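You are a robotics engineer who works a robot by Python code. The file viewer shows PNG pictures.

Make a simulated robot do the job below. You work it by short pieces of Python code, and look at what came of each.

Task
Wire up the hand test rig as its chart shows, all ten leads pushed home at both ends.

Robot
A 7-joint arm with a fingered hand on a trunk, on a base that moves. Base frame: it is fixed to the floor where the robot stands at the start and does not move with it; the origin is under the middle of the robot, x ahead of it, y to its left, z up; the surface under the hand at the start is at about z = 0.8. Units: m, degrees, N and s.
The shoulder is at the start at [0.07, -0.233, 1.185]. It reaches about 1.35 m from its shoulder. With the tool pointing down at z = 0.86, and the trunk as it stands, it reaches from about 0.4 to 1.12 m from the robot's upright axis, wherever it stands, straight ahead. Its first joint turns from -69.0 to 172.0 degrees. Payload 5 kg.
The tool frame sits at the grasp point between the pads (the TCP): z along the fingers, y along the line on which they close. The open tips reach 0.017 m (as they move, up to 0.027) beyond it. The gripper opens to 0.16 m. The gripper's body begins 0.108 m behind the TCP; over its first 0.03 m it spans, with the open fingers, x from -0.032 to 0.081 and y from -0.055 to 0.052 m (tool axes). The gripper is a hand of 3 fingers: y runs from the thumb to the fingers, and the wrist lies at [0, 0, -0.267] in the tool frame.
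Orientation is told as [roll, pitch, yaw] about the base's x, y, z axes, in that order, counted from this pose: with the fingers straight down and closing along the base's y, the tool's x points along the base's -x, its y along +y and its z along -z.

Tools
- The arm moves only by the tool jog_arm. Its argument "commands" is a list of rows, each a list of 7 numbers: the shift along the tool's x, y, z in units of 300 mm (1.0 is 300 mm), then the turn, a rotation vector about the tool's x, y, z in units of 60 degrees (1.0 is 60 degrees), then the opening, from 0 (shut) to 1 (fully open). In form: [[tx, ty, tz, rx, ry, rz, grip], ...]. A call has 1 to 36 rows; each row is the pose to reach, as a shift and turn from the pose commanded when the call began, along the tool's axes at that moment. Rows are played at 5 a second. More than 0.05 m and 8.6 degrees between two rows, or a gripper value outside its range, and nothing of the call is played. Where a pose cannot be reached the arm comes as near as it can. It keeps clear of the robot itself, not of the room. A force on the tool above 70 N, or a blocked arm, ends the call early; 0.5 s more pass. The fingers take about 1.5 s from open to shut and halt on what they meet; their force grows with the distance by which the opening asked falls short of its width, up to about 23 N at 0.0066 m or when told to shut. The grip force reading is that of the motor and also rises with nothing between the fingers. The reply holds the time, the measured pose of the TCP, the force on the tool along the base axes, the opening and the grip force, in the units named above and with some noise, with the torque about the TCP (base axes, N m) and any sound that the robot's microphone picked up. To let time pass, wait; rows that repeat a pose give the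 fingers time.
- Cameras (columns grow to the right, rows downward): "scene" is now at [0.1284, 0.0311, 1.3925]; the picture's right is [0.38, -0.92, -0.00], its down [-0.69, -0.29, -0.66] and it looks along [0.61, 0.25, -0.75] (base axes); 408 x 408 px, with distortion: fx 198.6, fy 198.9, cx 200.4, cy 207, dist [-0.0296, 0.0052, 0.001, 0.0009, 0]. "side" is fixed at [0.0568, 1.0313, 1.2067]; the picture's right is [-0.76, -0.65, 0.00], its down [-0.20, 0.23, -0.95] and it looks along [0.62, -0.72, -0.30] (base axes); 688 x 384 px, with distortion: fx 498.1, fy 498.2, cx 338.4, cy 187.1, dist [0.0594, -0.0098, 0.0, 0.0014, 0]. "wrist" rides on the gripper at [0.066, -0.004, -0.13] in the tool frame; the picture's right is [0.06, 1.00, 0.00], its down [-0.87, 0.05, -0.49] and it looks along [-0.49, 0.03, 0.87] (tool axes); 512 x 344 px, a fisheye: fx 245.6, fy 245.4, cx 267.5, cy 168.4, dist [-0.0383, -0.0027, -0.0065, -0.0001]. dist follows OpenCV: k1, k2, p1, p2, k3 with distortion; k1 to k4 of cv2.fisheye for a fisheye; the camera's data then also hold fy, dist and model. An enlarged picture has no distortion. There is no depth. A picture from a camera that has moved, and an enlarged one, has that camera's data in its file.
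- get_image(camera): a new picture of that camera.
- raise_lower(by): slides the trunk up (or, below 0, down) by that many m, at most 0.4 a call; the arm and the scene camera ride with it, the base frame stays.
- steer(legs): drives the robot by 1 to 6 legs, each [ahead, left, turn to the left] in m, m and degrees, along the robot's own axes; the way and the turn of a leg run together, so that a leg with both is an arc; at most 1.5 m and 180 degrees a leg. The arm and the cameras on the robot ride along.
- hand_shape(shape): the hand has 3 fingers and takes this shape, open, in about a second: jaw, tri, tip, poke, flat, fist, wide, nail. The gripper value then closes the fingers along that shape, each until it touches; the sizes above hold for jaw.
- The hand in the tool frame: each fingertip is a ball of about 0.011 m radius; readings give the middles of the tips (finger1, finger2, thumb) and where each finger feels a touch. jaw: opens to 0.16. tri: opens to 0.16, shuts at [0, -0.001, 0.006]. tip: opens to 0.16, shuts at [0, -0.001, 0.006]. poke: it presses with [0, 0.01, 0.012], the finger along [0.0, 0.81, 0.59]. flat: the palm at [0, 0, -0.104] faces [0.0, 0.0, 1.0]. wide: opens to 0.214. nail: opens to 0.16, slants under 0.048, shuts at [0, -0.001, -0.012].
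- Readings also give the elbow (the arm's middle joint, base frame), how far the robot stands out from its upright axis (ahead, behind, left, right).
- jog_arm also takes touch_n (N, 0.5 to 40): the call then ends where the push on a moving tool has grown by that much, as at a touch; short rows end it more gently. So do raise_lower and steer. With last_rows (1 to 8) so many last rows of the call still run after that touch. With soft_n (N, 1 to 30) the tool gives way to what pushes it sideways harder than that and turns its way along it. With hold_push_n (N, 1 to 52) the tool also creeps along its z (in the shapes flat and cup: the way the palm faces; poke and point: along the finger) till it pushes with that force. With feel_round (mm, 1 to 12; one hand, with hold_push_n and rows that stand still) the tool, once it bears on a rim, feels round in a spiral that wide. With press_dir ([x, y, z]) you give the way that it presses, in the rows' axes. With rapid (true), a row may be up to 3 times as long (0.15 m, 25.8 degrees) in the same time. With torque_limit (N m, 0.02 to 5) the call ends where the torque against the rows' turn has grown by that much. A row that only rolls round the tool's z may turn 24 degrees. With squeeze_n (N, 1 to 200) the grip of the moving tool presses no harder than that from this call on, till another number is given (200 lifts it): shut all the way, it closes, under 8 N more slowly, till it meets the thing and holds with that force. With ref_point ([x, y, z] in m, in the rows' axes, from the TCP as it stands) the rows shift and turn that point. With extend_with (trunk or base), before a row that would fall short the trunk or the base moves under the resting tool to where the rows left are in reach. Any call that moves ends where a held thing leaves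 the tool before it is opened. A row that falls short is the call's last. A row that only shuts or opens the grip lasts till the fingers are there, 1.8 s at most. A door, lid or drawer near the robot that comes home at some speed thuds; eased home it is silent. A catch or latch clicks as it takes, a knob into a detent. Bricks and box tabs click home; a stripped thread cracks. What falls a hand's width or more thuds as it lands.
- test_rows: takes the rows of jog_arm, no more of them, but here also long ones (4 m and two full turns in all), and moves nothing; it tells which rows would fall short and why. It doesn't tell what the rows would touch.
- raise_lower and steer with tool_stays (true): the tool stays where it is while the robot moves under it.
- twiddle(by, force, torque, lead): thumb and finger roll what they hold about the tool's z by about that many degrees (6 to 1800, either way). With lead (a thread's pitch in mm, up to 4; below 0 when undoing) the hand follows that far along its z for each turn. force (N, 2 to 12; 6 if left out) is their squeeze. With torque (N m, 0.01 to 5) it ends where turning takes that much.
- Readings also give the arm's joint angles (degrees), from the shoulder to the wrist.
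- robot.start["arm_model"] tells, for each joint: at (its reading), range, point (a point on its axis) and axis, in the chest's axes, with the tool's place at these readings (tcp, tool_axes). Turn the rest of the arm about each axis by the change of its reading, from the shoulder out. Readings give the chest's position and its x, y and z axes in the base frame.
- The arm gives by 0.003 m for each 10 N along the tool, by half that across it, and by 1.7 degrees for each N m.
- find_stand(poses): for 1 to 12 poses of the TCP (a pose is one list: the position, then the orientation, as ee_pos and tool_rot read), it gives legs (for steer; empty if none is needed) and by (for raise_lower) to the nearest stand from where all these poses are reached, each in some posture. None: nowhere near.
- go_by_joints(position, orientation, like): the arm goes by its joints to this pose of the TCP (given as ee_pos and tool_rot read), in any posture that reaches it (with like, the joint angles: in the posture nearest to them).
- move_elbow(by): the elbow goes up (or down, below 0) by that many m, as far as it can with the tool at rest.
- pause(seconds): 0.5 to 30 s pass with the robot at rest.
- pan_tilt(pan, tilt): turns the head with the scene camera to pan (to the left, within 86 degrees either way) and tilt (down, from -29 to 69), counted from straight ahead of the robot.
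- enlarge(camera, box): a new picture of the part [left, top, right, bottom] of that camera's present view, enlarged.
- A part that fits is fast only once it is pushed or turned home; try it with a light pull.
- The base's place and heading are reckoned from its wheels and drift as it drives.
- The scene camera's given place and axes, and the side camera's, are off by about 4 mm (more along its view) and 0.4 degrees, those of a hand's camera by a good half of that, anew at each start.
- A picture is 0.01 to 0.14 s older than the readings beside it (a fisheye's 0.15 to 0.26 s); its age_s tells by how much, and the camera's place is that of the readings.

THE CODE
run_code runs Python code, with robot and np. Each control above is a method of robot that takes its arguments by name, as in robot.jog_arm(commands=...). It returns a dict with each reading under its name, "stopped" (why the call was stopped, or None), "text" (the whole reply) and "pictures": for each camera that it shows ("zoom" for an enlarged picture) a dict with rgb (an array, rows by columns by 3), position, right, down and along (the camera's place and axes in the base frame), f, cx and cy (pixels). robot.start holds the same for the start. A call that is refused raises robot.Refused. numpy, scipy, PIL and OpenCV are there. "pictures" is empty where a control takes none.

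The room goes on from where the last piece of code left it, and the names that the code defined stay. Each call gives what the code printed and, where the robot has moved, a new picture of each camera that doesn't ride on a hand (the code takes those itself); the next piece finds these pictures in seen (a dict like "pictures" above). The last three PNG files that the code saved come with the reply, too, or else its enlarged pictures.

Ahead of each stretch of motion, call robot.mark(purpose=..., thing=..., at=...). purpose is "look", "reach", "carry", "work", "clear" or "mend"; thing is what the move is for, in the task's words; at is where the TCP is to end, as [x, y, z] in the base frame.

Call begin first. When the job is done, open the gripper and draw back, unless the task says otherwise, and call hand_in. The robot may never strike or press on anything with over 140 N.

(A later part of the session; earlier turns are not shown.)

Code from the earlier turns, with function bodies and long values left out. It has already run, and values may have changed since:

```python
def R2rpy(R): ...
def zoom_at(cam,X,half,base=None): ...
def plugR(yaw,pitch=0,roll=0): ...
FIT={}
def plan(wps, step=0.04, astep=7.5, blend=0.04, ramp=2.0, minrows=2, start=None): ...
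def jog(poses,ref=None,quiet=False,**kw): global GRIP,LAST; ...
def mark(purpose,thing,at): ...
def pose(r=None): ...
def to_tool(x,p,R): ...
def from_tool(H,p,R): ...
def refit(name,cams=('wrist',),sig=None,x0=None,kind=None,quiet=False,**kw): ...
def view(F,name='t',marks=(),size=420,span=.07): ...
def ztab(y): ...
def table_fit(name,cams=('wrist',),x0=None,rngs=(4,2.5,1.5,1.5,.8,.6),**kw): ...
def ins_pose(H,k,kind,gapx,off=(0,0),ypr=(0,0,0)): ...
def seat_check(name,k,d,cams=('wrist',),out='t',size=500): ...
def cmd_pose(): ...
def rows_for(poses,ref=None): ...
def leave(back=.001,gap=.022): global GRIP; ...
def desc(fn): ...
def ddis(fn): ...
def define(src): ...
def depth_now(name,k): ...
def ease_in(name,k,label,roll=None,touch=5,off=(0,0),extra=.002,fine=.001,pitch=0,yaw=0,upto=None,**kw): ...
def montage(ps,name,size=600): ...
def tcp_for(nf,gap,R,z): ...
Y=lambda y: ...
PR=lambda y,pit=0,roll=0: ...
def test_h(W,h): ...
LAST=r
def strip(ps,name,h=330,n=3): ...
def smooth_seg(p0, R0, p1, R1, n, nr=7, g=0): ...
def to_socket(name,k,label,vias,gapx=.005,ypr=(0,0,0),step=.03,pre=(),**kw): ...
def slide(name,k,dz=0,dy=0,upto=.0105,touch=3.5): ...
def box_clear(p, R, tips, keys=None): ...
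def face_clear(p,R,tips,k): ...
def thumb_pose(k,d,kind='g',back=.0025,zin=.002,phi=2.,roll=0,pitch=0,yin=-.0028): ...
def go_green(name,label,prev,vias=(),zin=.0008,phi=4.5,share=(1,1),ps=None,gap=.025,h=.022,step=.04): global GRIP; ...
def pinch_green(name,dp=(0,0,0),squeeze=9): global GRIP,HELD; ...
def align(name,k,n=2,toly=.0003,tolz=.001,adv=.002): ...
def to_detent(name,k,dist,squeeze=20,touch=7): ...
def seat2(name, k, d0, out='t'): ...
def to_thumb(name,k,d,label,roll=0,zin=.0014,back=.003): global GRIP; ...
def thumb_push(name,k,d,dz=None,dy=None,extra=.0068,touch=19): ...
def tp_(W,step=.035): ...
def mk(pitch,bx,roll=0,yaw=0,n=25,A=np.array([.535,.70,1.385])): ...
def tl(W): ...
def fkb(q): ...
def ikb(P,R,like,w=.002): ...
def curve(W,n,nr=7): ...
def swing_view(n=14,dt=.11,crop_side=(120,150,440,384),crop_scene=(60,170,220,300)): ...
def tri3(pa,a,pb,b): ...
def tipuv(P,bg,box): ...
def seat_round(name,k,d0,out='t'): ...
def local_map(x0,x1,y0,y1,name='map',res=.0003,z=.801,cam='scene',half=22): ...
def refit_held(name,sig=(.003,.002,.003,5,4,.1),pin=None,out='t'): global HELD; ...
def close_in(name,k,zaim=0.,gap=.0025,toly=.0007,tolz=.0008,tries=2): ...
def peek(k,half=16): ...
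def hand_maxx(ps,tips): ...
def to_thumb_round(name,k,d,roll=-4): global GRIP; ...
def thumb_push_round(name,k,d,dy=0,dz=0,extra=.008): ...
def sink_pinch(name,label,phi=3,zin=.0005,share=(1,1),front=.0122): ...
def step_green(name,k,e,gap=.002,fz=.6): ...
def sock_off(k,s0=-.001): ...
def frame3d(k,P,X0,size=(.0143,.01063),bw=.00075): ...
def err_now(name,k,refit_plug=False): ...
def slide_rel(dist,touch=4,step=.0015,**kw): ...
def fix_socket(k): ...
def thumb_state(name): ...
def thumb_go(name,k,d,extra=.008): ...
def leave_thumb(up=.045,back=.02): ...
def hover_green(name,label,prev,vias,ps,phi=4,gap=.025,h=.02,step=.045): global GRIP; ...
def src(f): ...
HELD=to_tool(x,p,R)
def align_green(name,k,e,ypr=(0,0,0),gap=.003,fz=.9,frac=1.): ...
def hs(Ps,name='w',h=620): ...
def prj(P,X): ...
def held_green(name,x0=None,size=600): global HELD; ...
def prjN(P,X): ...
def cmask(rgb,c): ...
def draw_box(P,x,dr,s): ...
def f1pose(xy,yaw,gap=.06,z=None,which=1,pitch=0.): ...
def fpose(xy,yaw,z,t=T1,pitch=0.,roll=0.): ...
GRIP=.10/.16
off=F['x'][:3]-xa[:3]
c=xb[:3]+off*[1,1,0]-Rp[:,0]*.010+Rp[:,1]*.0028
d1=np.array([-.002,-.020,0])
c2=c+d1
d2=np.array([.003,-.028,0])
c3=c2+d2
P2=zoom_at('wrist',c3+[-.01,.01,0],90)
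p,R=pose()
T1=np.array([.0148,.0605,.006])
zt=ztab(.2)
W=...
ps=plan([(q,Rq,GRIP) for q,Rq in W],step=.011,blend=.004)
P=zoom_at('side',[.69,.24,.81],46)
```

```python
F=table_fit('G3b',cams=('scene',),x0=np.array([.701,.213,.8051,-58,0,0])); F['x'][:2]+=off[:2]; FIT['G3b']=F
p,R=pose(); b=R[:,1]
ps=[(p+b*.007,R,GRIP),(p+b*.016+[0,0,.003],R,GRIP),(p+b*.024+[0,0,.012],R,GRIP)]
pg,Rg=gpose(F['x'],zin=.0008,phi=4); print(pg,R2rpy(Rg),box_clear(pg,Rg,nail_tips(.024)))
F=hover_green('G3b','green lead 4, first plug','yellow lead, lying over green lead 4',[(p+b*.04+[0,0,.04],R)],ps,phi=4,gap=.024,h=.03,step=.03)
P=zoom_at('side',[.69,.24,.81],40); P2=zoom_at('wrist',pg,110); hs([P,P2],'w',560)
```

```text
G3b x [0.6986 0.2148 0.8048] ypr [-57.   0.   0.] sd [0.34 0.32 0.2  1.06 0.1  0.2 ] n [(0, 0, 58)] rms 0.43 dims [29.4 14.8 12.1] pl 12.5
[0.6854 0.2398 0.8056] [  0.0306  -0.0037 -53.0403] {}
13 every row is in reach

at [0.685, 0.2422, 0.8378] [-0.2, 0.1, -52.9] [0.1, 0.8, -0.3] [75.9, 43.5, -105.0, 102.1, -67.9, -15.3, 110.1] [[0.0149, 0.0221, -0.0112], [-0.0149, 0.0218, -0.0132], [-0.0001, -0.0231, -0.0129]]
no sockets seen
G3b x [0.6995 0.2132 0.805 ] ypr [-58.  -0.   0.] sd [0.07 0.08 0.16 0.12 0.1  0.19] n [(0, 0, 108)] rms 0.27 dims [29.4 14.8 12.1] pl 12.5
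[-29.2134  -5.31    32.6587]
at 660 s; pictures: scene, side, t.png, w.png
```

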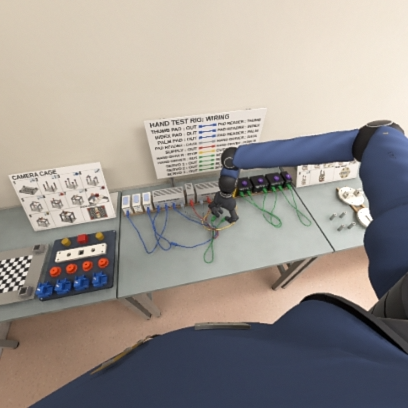

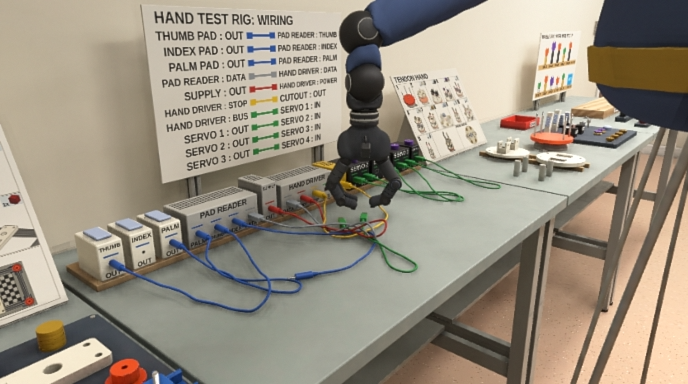

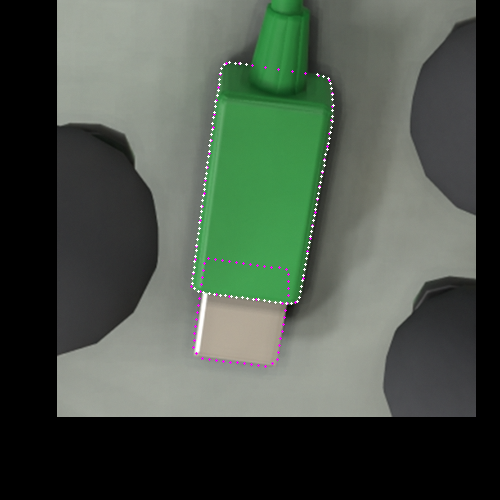

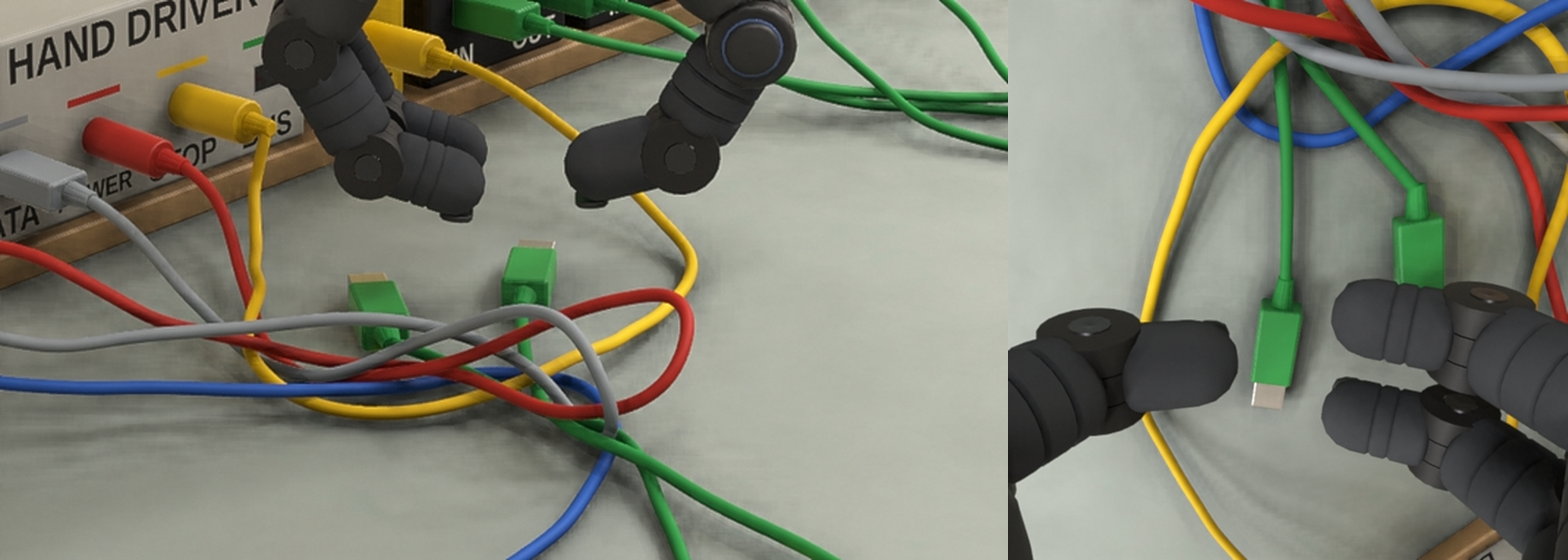

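```python
def sink2(name,label,zin=-.0002,phi=4,tol=(-.0018,.0016)):
    pg,Rg=gpose(FIT[name]['x'],zin=zin,phi=phi,share=(1,1),front=.0122); mark('reach',label,pg)
    r=jog([(pg+[0,0,.016],Rg,GRIP),(pg+[0,0,.005],Rg,GRIP),(pg,Rg,GRIP),(pg,Rg,GRIP)])
    F=refit(name,('wrist',),x0=FIT[name]['x'].copy(),sig=(.003,.003,.003,5,.3,.3),rngs=(2,1.5,1,.8,.6),pin=(0,),quiet=True); FIT[name]=F
    h=to_tool(F['x'],*pose())[0]; print('open',h*1e3,F['rms'],F['n'])
    ok=len(F['n'])>0 and F['rms']<.6 and -.0285<h[0]<-.0245 and -.0065<h[1]<.001 and tol[0]<h[2]<tol[1] and abs(r['ft_force'][2])<2.5
    if not ok: view(F,'t',size=600); print('not pinched'); return None
    return shut_green(name)
def shut_green(name,dp=None):
    global GRIP
    p,R=pose(); q=p if dp is None else p+np.array(dp)
    jog(([(q,R,GRIP)]*2 if dp is not None else [])+[(q,R,0),(q,R,0)],squeeze_n=9); GRIP=0
    return held_green(name)
F=sink2('G3b','green lead 4, first plug')
P=zoom_at('side',[.69,.24,.81],30); P2=zoom_at('wrist',pose()[0],100); hs([P,P2],'w',560)
```

```text
ee_pos: [0.6834, 0.2385, 0.8051] | tool_rot: [0.2, -0.1, -54.2] | ft_force: [-0.6, -0.4, 3.9] | torque: [0.1, -0.12, 0.01] | finger_gap: 0.024 | grasp_force: 0.0 | fingertips: [[0.0149, 0.0221, -0.0112], [-0.0149, 0.0218, -0.0132], [-0.0001, -0.0231, -0.0129]] | touch: [[0.0159, 0.0391, -0.0072], -, -] | joint angles: [73.3, 43.1, -105.1, 99.7, -65.4, -16.8, 109.1] | joints allow a turn about the tool's z of: [70.0, -290.0]
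open [-25.9706  -2.2288  -0.4897] 0.21188086095893313 [(0, 0, 105), (0, 1, 31)]
not pinched
at 661 s; pictures: scene, side, t.png, w.png
```

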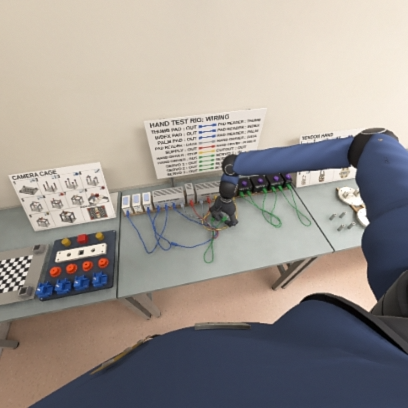

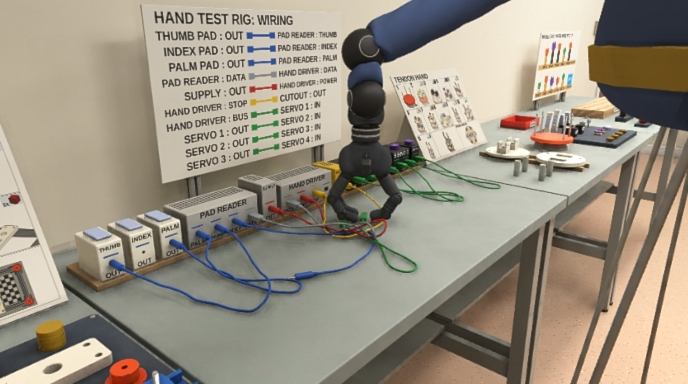

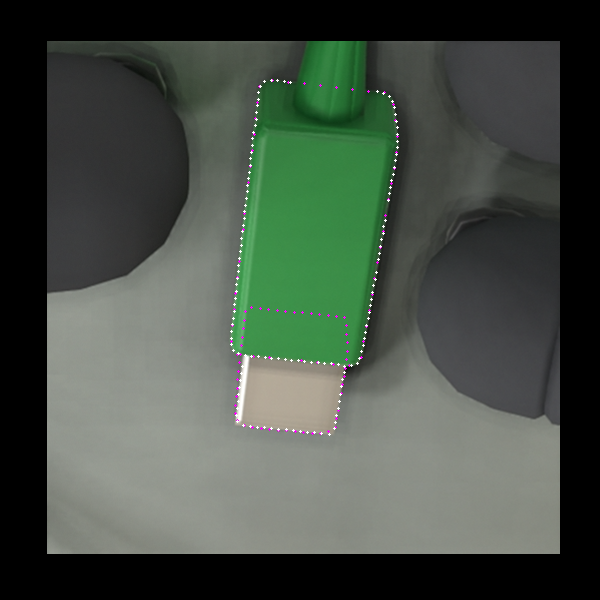

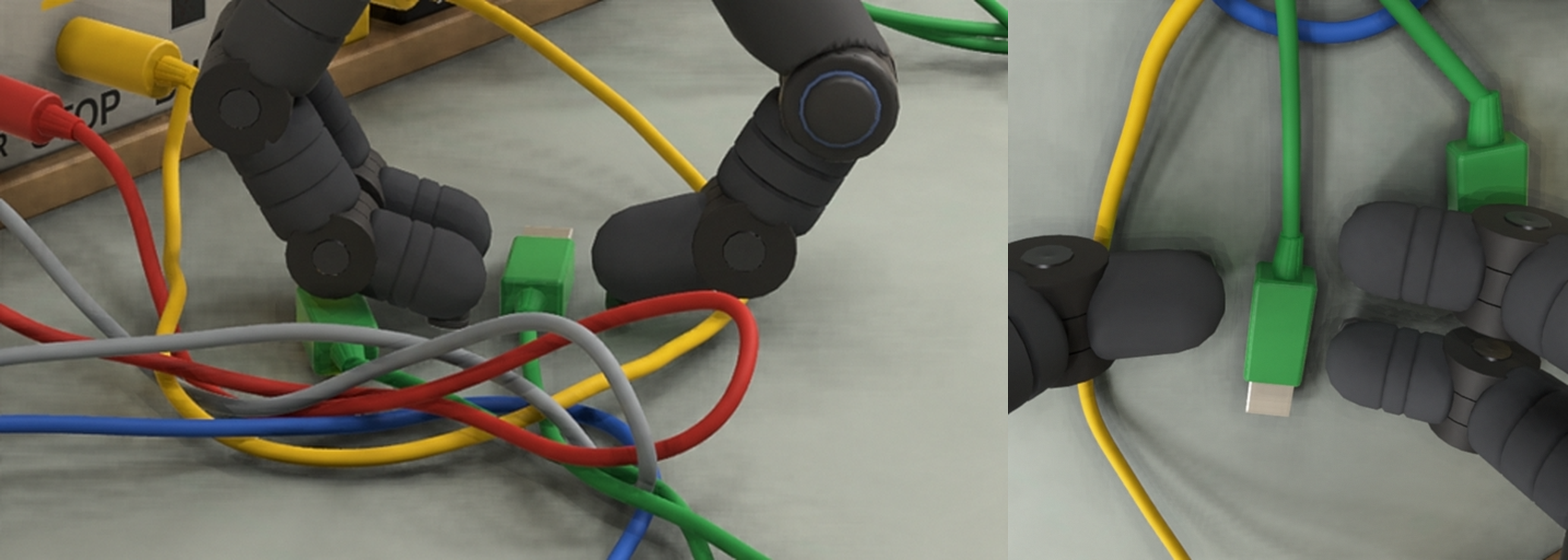

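```python
F=shut_green('G3b',dp=(0,0,.0006))
P=zoom_at('side',[.69,.24,.81],30); P2=zoom_at('wrist',pose()[0],100); hs([P,P2],'w',560)
```

```text
ee_pos: [0.6838, 0.2384, 0.806] | tool_rot: [0.0, -0.1, -54.2] | ft_force: [0.0, -0.2, 2.0] | mean force: [-0.02, 0.61, 1.56] | torque: [0.0, -0.02, 0.03] | finger_gap: 0.0061 | grasp_force: 5.2 | fingertips: [[0.0151, 0.0103, -0.011], [-0.0147, 0.0138, -0.0125], [0.0004, -0.0172, -0.0129]] | touch: [[0.0082, 0.005, -0.004], [-0.0134, 0.0049, -0.005], [-0.0026, -0.0086, -0.0048]] | joint angles: [73.4, 43.0, -105.1, 99.7, -65.7, -16.7, 109.2] | joints allow a turn about the tool's z of: [70.0, -290.0]
in tool [-23.8266  -5.4399   2.6083] [0.8243 2.34   5.8645] rms 0.3962589937222308 [(0, 0, 14), (0, 1, 14)]
at 663 s; pictures: scene, side, t.png, w.png
```

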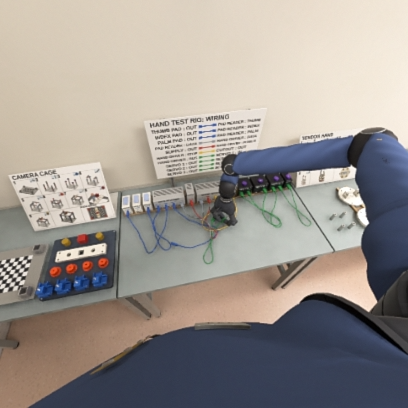

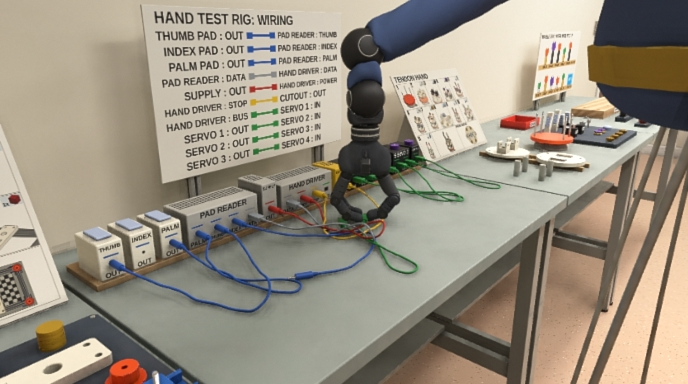

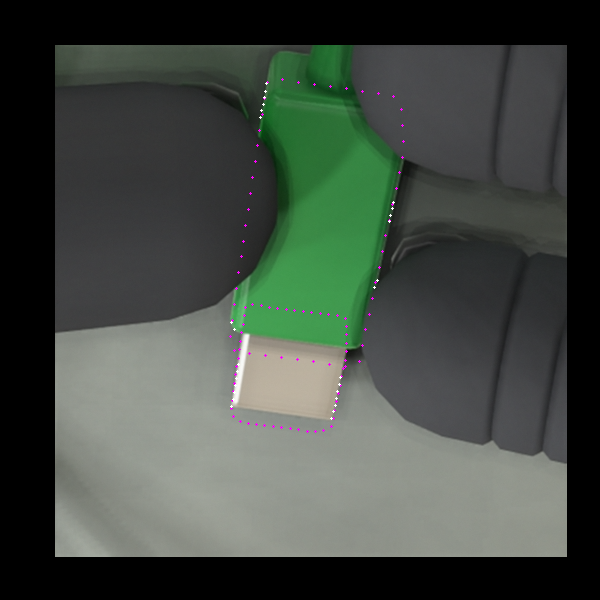

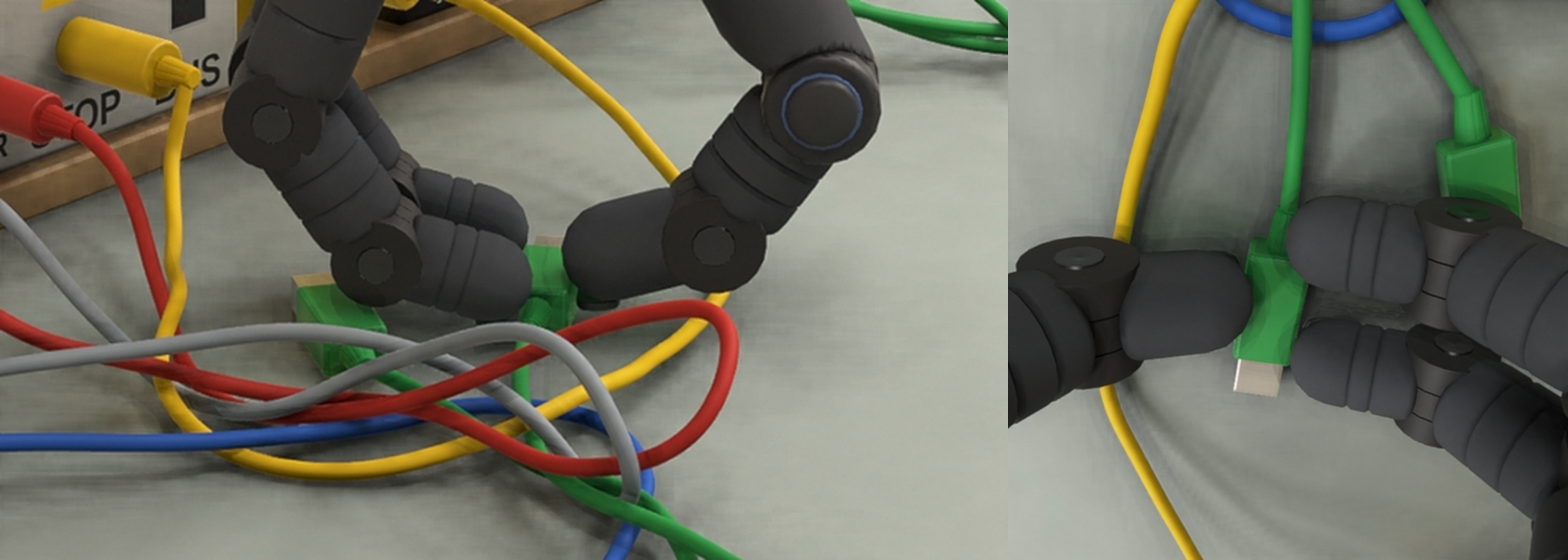

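```python
p,R=pose(); x=FIT['G3b']['x'].copy(); x[:3]+=R@np.array([.0025,0,-.002]); x[4:]=0
F=held_green('G3b',x0=x)
tips=np.array(LAST['fingertips'])
for gx in (.005,0,-.004,-.007,-.009):
    pi,Ri=ins_pose(HELD,'S1I','g',gx,(0,0),(0,0,0)); print(gx,box_clear(pi,Ri,tips),face_clear(pi,Ri,tips,'S1I'))
```

```text
in tool [-19.8048  -5.0763   0.2443] [-1.0734  1.1     5.9459] rms 0.2742843848818524 [(0, 0, 52), (0, 1, 31)]
0.005 {'S2O': 2.8, 'S1O': 0.2} 13.8
0 {'S2O': 2.8, 'S1O': -0.4} 8.8
-0.004 {'S2O': 2.8, 'S1O': -0.4} 4.8
-0.007 {'S2O': 2.8, 'S1O': -0.4} 1.8
-0.009 {'S2O': 2.8, 'S1O': -0.4} -0.2
at 663 s; pictures: t.png
```

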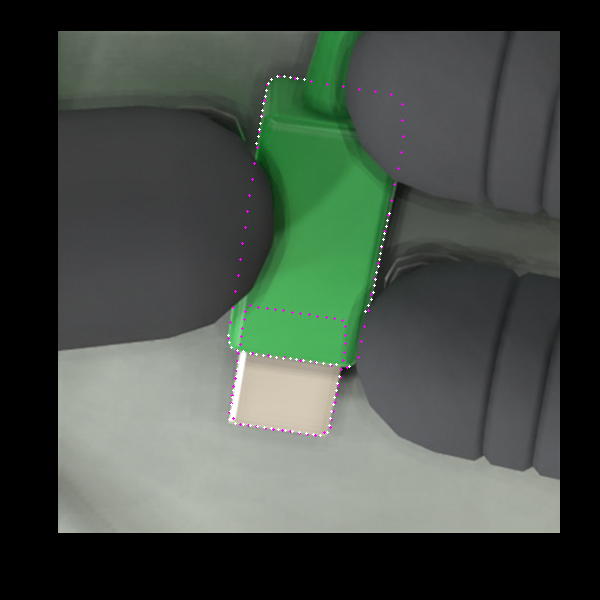

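```python
p,R=pose(); pi,Ri=ins_pose(HELD,'S1I','g',.006,(0,0),(0,0,-2)); mark('carry','green lead 4, first plug',pi)
W=[(p+[0,0,.012],R,0),(np.array([.692,.205,.85]),R,0),(np.array([.70,.15,.866]),Y(-52),0),(np.array([.705,.085,.868]),Y(-42),0)]
ps=plan(W,step=.02,blend=.015)
r=jog(ps,squeeze_n=11)
x=from_tool(HELD,*pose()) if True else None
print(x)
P=zoom_at('side',[.64,.26,.81],75); hs([P],'w',600); local_map(.46,.85,.0,.62,'m',.0005,half=22)
```

```text
ee_pos: [0.7044, 0.0848, 0.8682] | tool_rot: [-0.1, 0.2, -41.9] | ft_force: [0.7, 0.6, -0.3] | torque: [-0.01, 0.01, 0.01] | finger_gap: 0.0036 | grasp_force: 5.4 | fingertips: [[0.0151, 0.0078, -0.0132], [-0.0153, 0.0129, -0.0111], [-0.0001, -0.0175, -0.0122]] | touch: [-, [-0.0091, 0.0055, -0.0021], [-0.0064, -0.0094, -0.0011]] | joint angles: [80.4, 54.8, -106.9, 98.9, -66.6, -9.5, 85.2] | joints allow a turn about the tool's z of: [90.0, -260.0]
[  0.7168   0.0682   0.8674 -47.8109  -1.1669   0.9171]
at 666 s; pictures: scene, side, w.png, m.png
```

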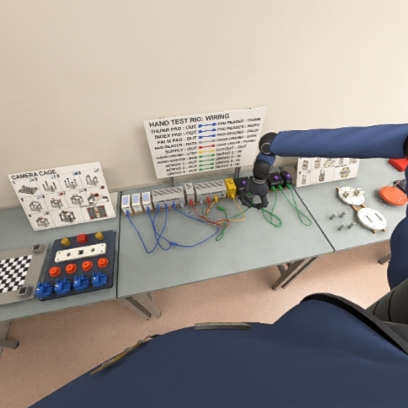

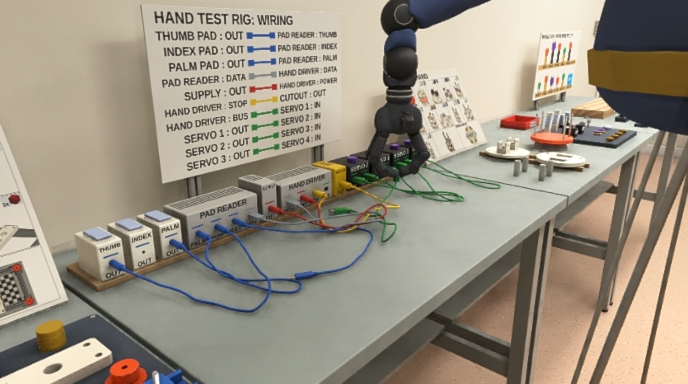

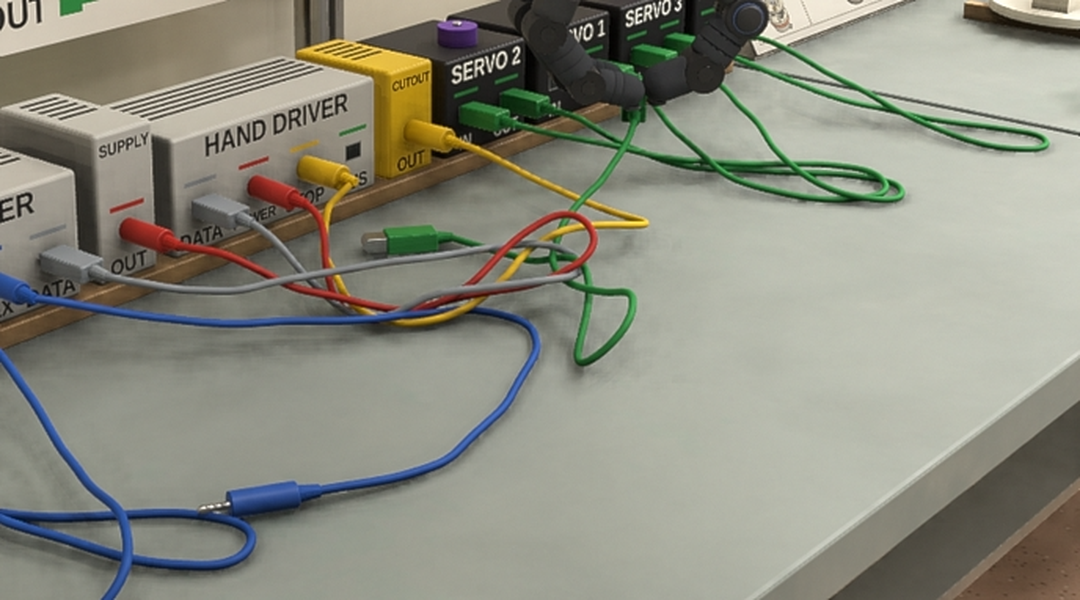

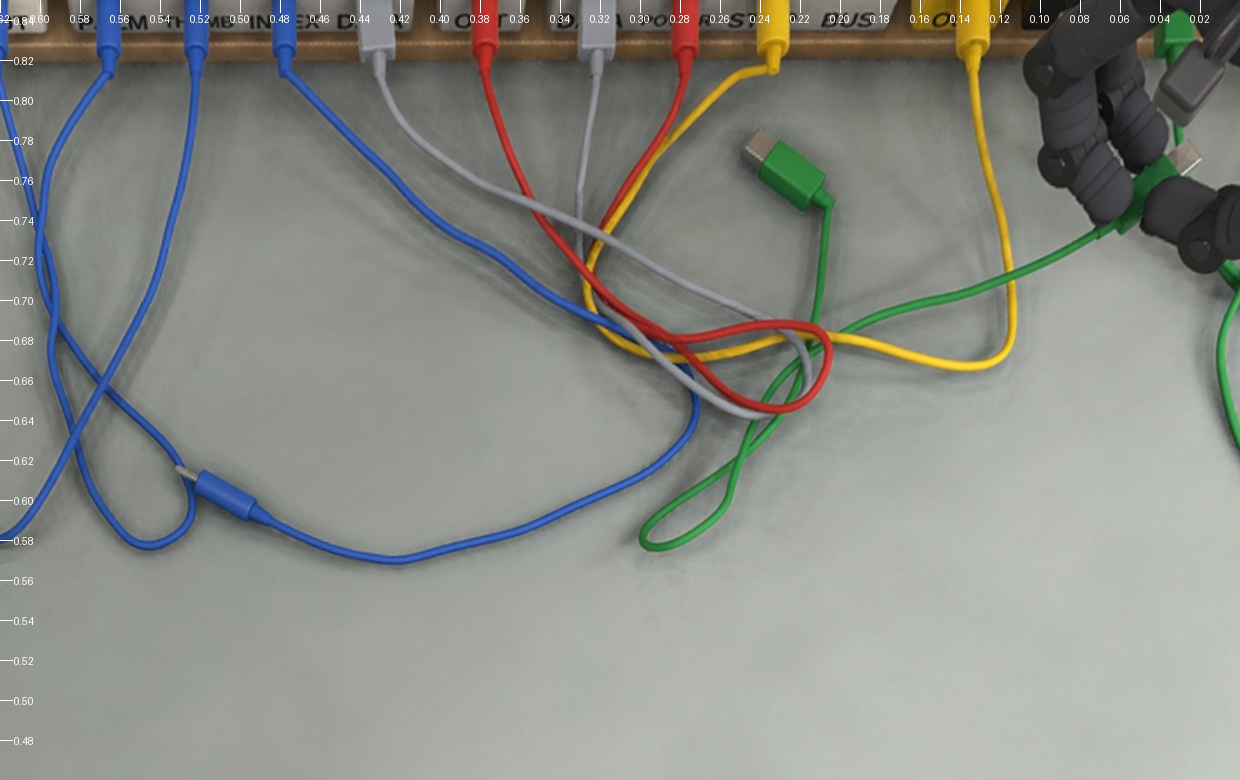

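```python
p,R=pose(); best=None
for dx,dz in ((0,0),(0,.002),(.002,.002),(.003,.003),(-.002,.002)):
    x=from_tool((HELD[0]+[dx,0,dz],HELD[1]),p,R)
    F=refit('G3b',('wrist',),x0=x,sig=(.003,.003,.002,8,4,6),rngs=(2,1.5,1,.8,.6),pin=(0,),quiet=True)
    sc=sum(n[2] for n in F['n'])/(.3+F['rms']); h=to_tool(F['x'],p,R); print(h[0]*1e3,R2rpy(h[1]),round(F['rms'],2),F['n'])
    if best is None or sc>best[0]: best=(sc,F)
F=best[1]; FIT['G3b']=F; HELD=to_tool(F['x'],p,R); view(F,'t',size=600)
P=zoom_at('side',[.76,.225,.805],16); P2=zoom_at('scene',[.76,.225,.805],9); P3=zoom_at('side',p,18); hs([P,P2],'w',500)
P4=zoom_at('scene',[.65,.24,.81],14); P5=zoom_at('side',[.65,.24,.82],32); hs([P4,P5],'m',620)
```

```text
[-20.2333  -5.0232   0.5654] [-3.1297 -3.4827  9.4739] 0.29 [(0, 0, 41), (0, 1, 22)]
[-20.3386  -5.0969   0.2467] [-2.9882 -7.0722  9.745 ] 0.28 [(0, 0, 43), (0, 1, 33)]
[-19.1878  -4.7808   2.2325] [-3.0028 -0.1233  9.2796] 0.15 [(0, 0, 22), (0, 1, 18)]
[-15.5707  -4.0664   3.4139] [-1.675  -0.3091  9.3695] 0.21 [(0, 0, 22), (0, 1, 15)]
[-20.3806  -5.1441   0.3748] [-2.9647 -7.0628  9.7741] 0.3 [(0, 0, 43), (0, 1, 33)]
at 666 s; pictures: t.png, w.png, m.png
```

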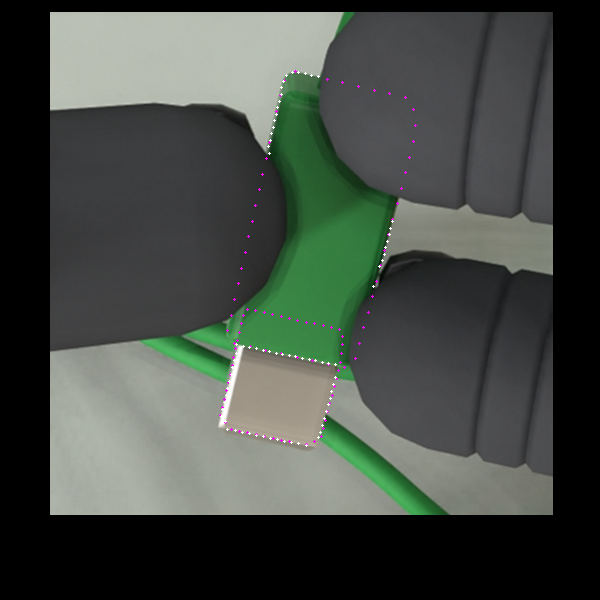

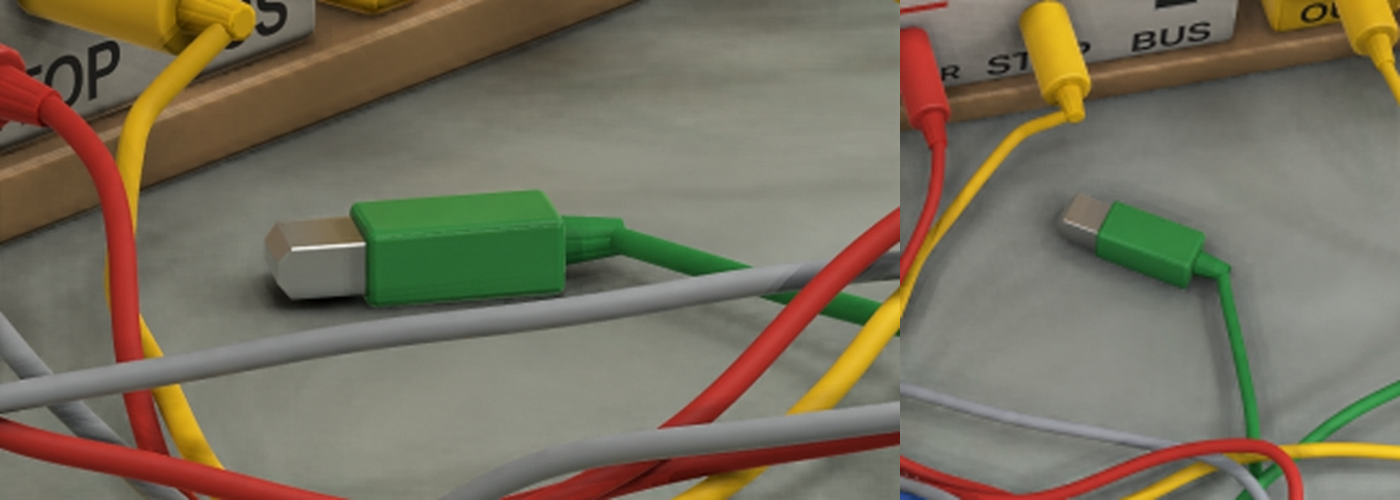

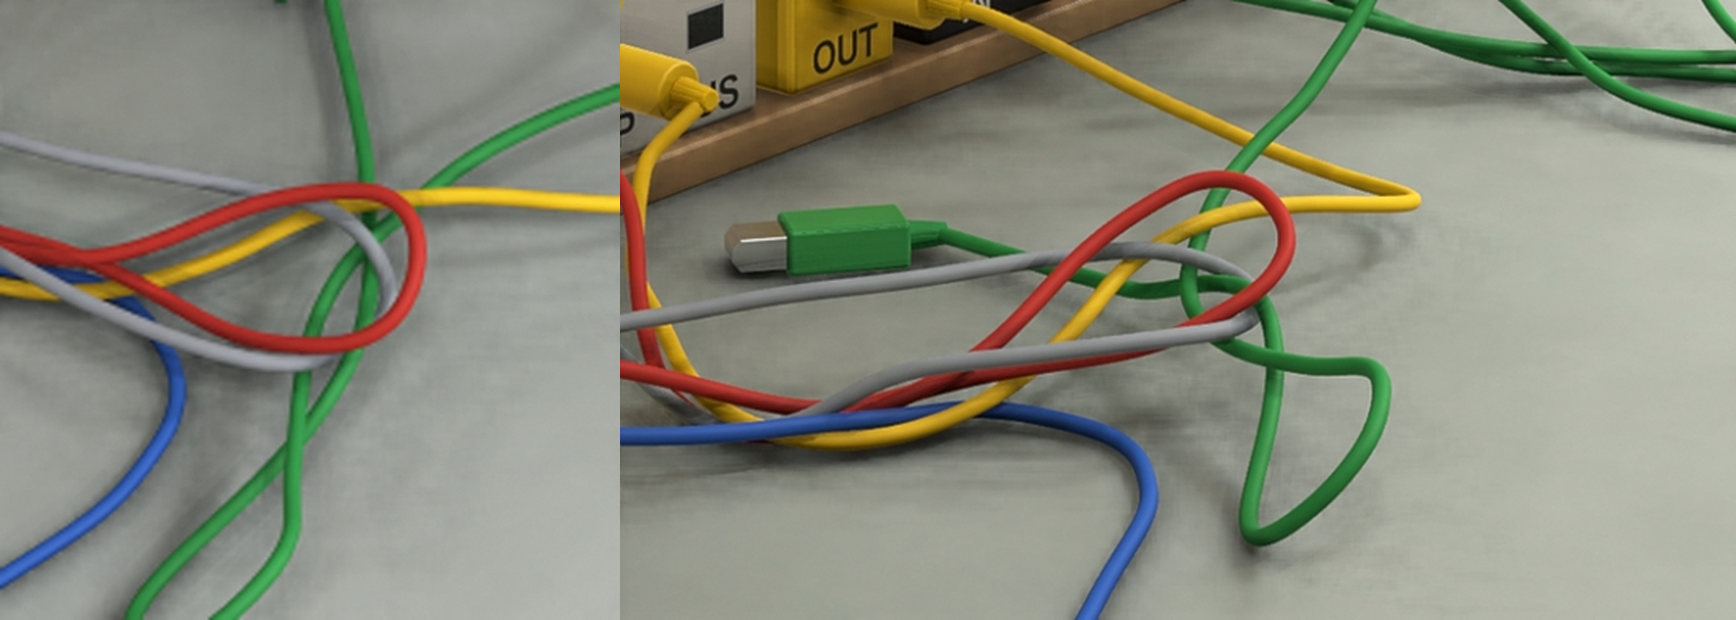

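```python
local_map(.46,.85,-.2,.36,'m',.00045,half=22)
Pw=robot.get_image(camera='wrist')['pictures']['wrist']; hs([Pw],'t',600)
P=zoom_at('side',pose()[0],14); P2=zoom_at('scene',pose()[0],8); hs([P,P2],'w',520)
```

```text
at 666 s; pictures: m.png, t.png, w.png
```

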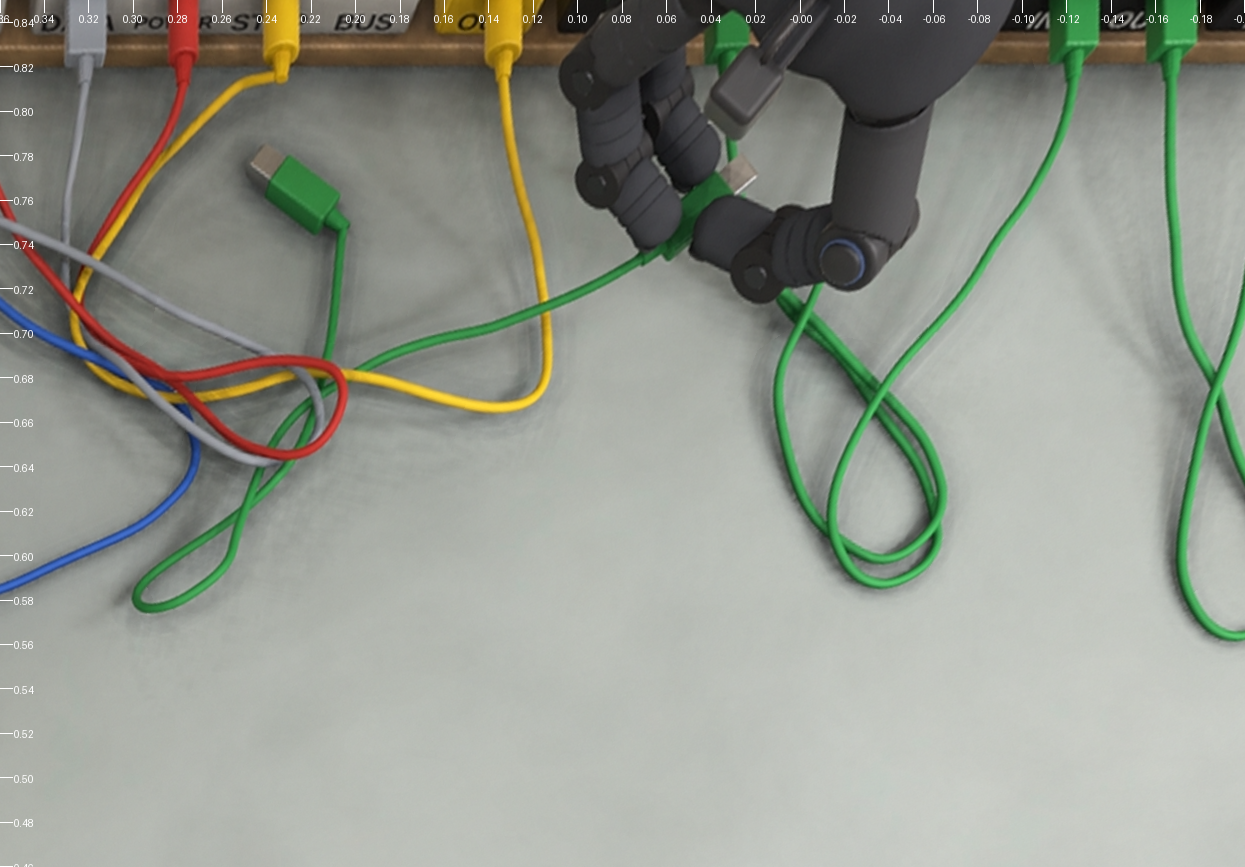

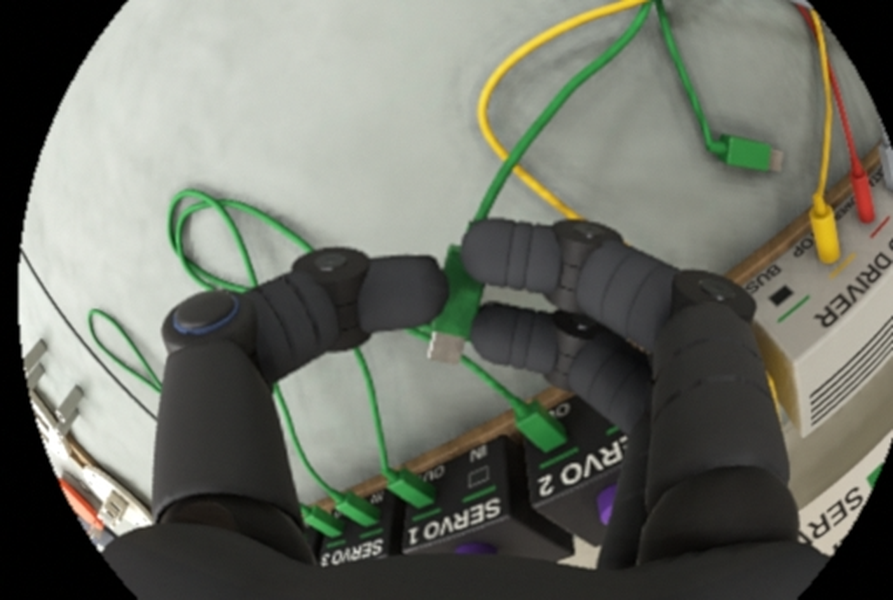

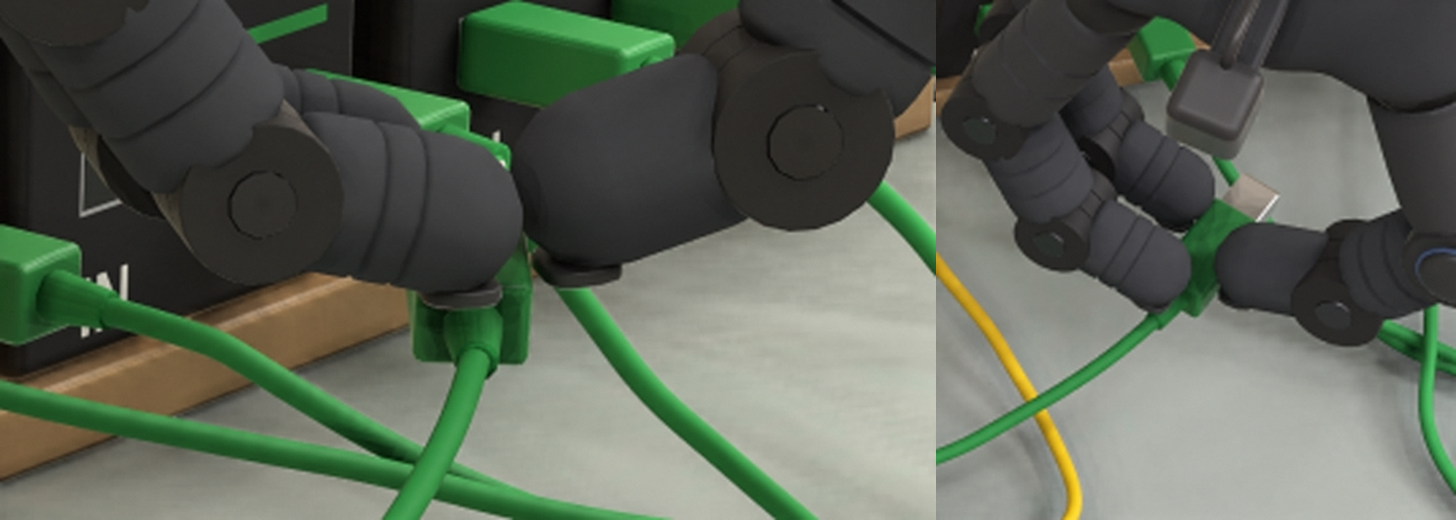

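```python
p,R=pose(); Rd=Y(-70)
tgt=np.array([.672,.072,ztab(.07)+.0125]); mark('mend','green lead 4, first plug',tgt)
W=[(np.array([.692,.04,.845]),Y(-55),0),(np.array([.682,.0,.836]),Y(-66),0),(np.array([.672,.005,.834]),Rd,0),(np.array([.668,.05,.826]),Rd,0),(tgt,Rd,0)]
ps=plan(W,step=.014,blend=.008); ps+=[ps[-1]]*2
r=jog(ps)
p,R=pose(); F=held_green('G3b',x0=from_tool(HELD,p,R))
local_map(.46,.85,-.1,.46,'m',.0005,half=22)
P=zoom_at('side',pose()[0],14); P2=zoom_at('side',[.68,.2,.81],55); hs([P,P2],'w',480)
```

```text
ee_pos: [0.6721, 0.073, 0.8119] | tool_rot: [0.4, 0.2, -69.8] | ft_force: [0.1, -0.1, 0.0] | mean force: [0.05, -0.11, 0.05] | torque: [-0.02, 0.01, 0.0] | finger_gap: 0.0036 | grasp_force: 4.8 | fingertips: [[0.0151, 0.0078, -0.0132], [-0.0153, 0.0129, -0.0111], [-0.0001, -0.0175, -0.0122]] | touch: [-, [-0.0094, 0.0064, -0.0024], [-0.0068, -0.009, -0.0004]] | joint angles: [73.4, 56.7, -104.9, 98.7, -62.3, -13.4, 110.1] | joints allow a turn about the tool's z of: [60.0, -290.0]
in tool [-19.9574  -5.4069   2.6353] [-1.3412 -0.6503 10.9647] rms 0.3882182629802597 [(0, 0, 43), (0, 1, 31)]
at 669 s; pictures: scene, side, t.png, m.png, w.png
```

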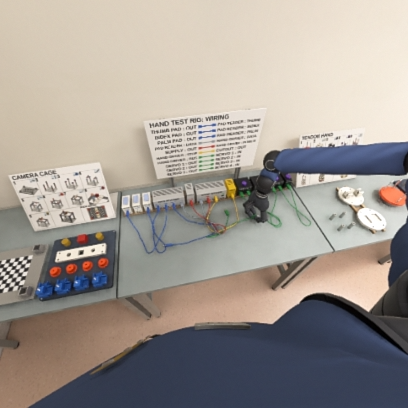

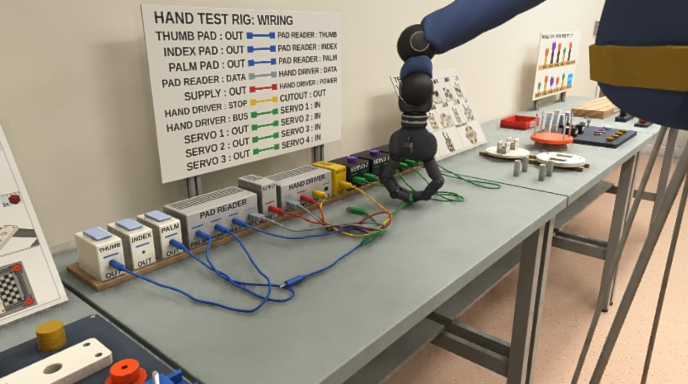

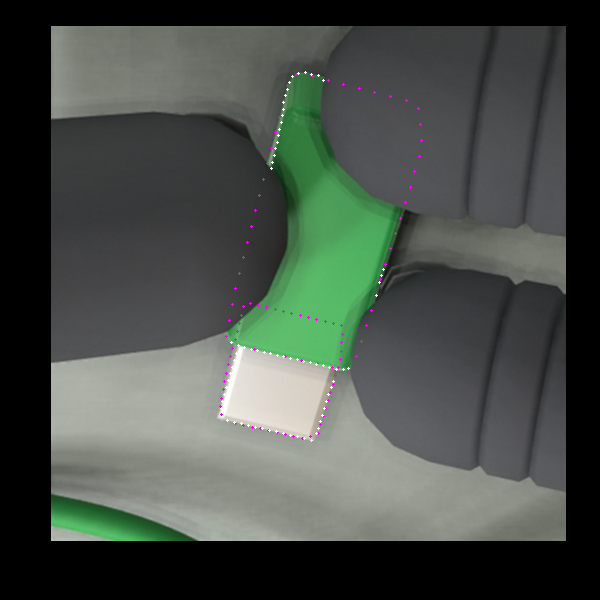

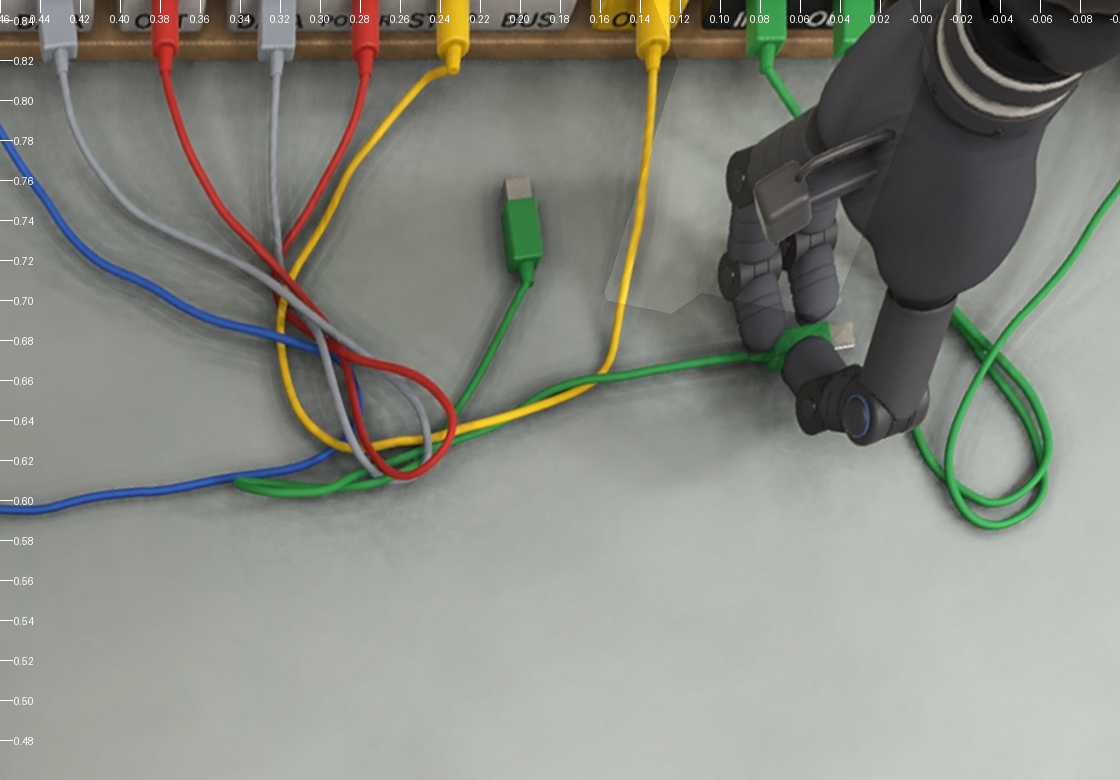

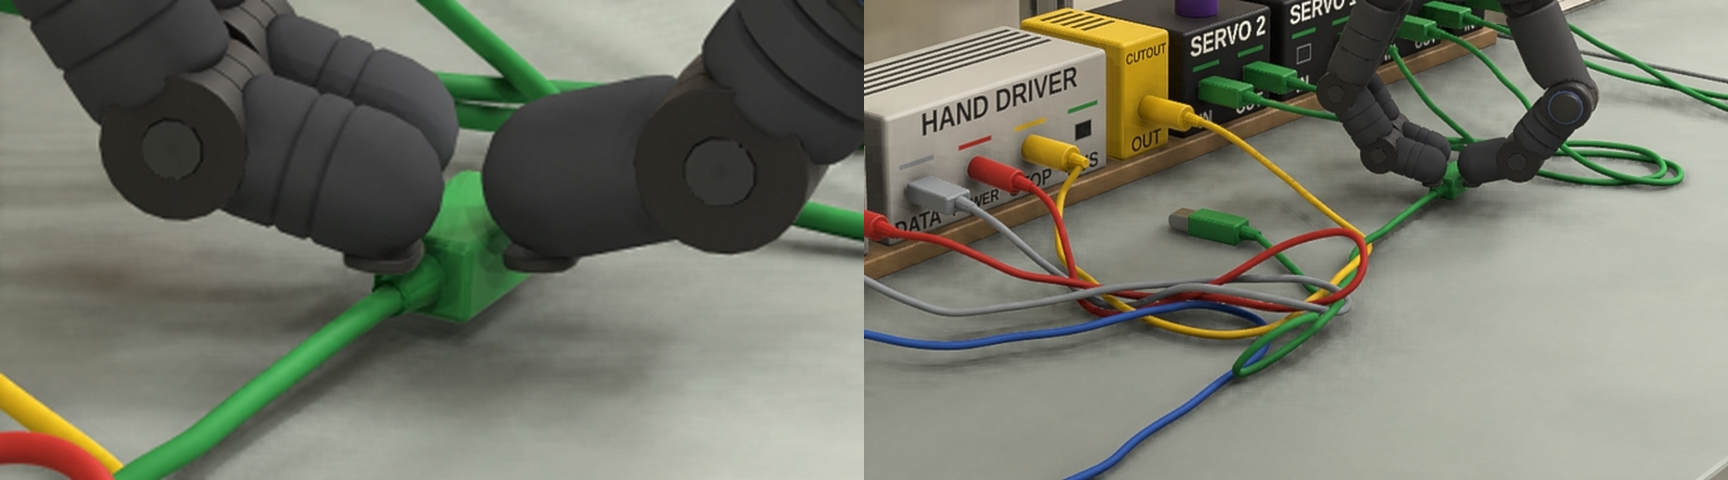

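```python
p,R=pose(); x=FIT['G3b']['x'].copy(); dz=x[2]-(ztab(x[1])+.00605); print(dz)
x[2]-=dz; x[4:]=0
pg,Rg=gpose(x,zin=-.0003,phi=6,share=(1,1),front=.0122); print((pg-p)*1e3,R2rpy(Rg))
g=.015/.16; q=p-[0,0,dz-.0002]
ps=[(p-[0,0,dz*.6],R,0),(q,R,0),(q,R,g),((q+pg)/2,Y((R2rpy(R)[2]+R2rpy(Rg)[2])/2),g),(pg,Rg,g),(pg,Rg,g)]
r=jog(ps); GRIP=g
best=None
for dx in (0,.003,-.003):
    x1=x.copy(); x1[:3]+=plugR(*x[3:])[:,0]*dx
    F=refit('G3b',('wrist',),x0=x1,sig=(.003,.003,.002,6,1,2),rngs=(2,1.5,1,.8,.6),pin=(0,),quiet=True); sc=sum(n[2] for n in F['n'])/(.3+F['rms'])
    if best is None or sc>best[0]: best=(sc,F)
F=best[1]; FIT['G3b']=F; h=to_tool(F['x'],*pose()); print(h[0]*1e3,R2rpy(h[1]),F['rms'],F['n']); view(F,'t',size=600)
```

```text
0.004067042937370702
[-1.8666  6.4917 -7.1107] [  0.       0.     -74.7217]
  ee_pos: [0.6705, 0.0797, 0.8046] | tool_rot: [-0.1, 0.0, -74.8] | ft_force: [0.8, 0.2, 0.7] | torque: [-0.02, 0.0, 0.01] | finger_gap: 0.0145 | grasp_force: 0.1 | fingertips: [[0.0155, 0.0178, -0.0125], [-0.0156, 0.0179, -0.0101], [0.0005, -0.0199, -0.0132]] | joint angles: [72.4, 55.9, -104.2, 98.5, -62.7, -14.2, 115.6] | joints allow a turn about the tool's z of: [60.0, -300.0]
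[-26.6967  -3.6461  -0.7935] [-0.5027  0.2881  9.2901] 0.1997657188723579 [(0, 0, 87), (0, 1, 27)]
at 672 s; pictures: scene, side, t.png
```

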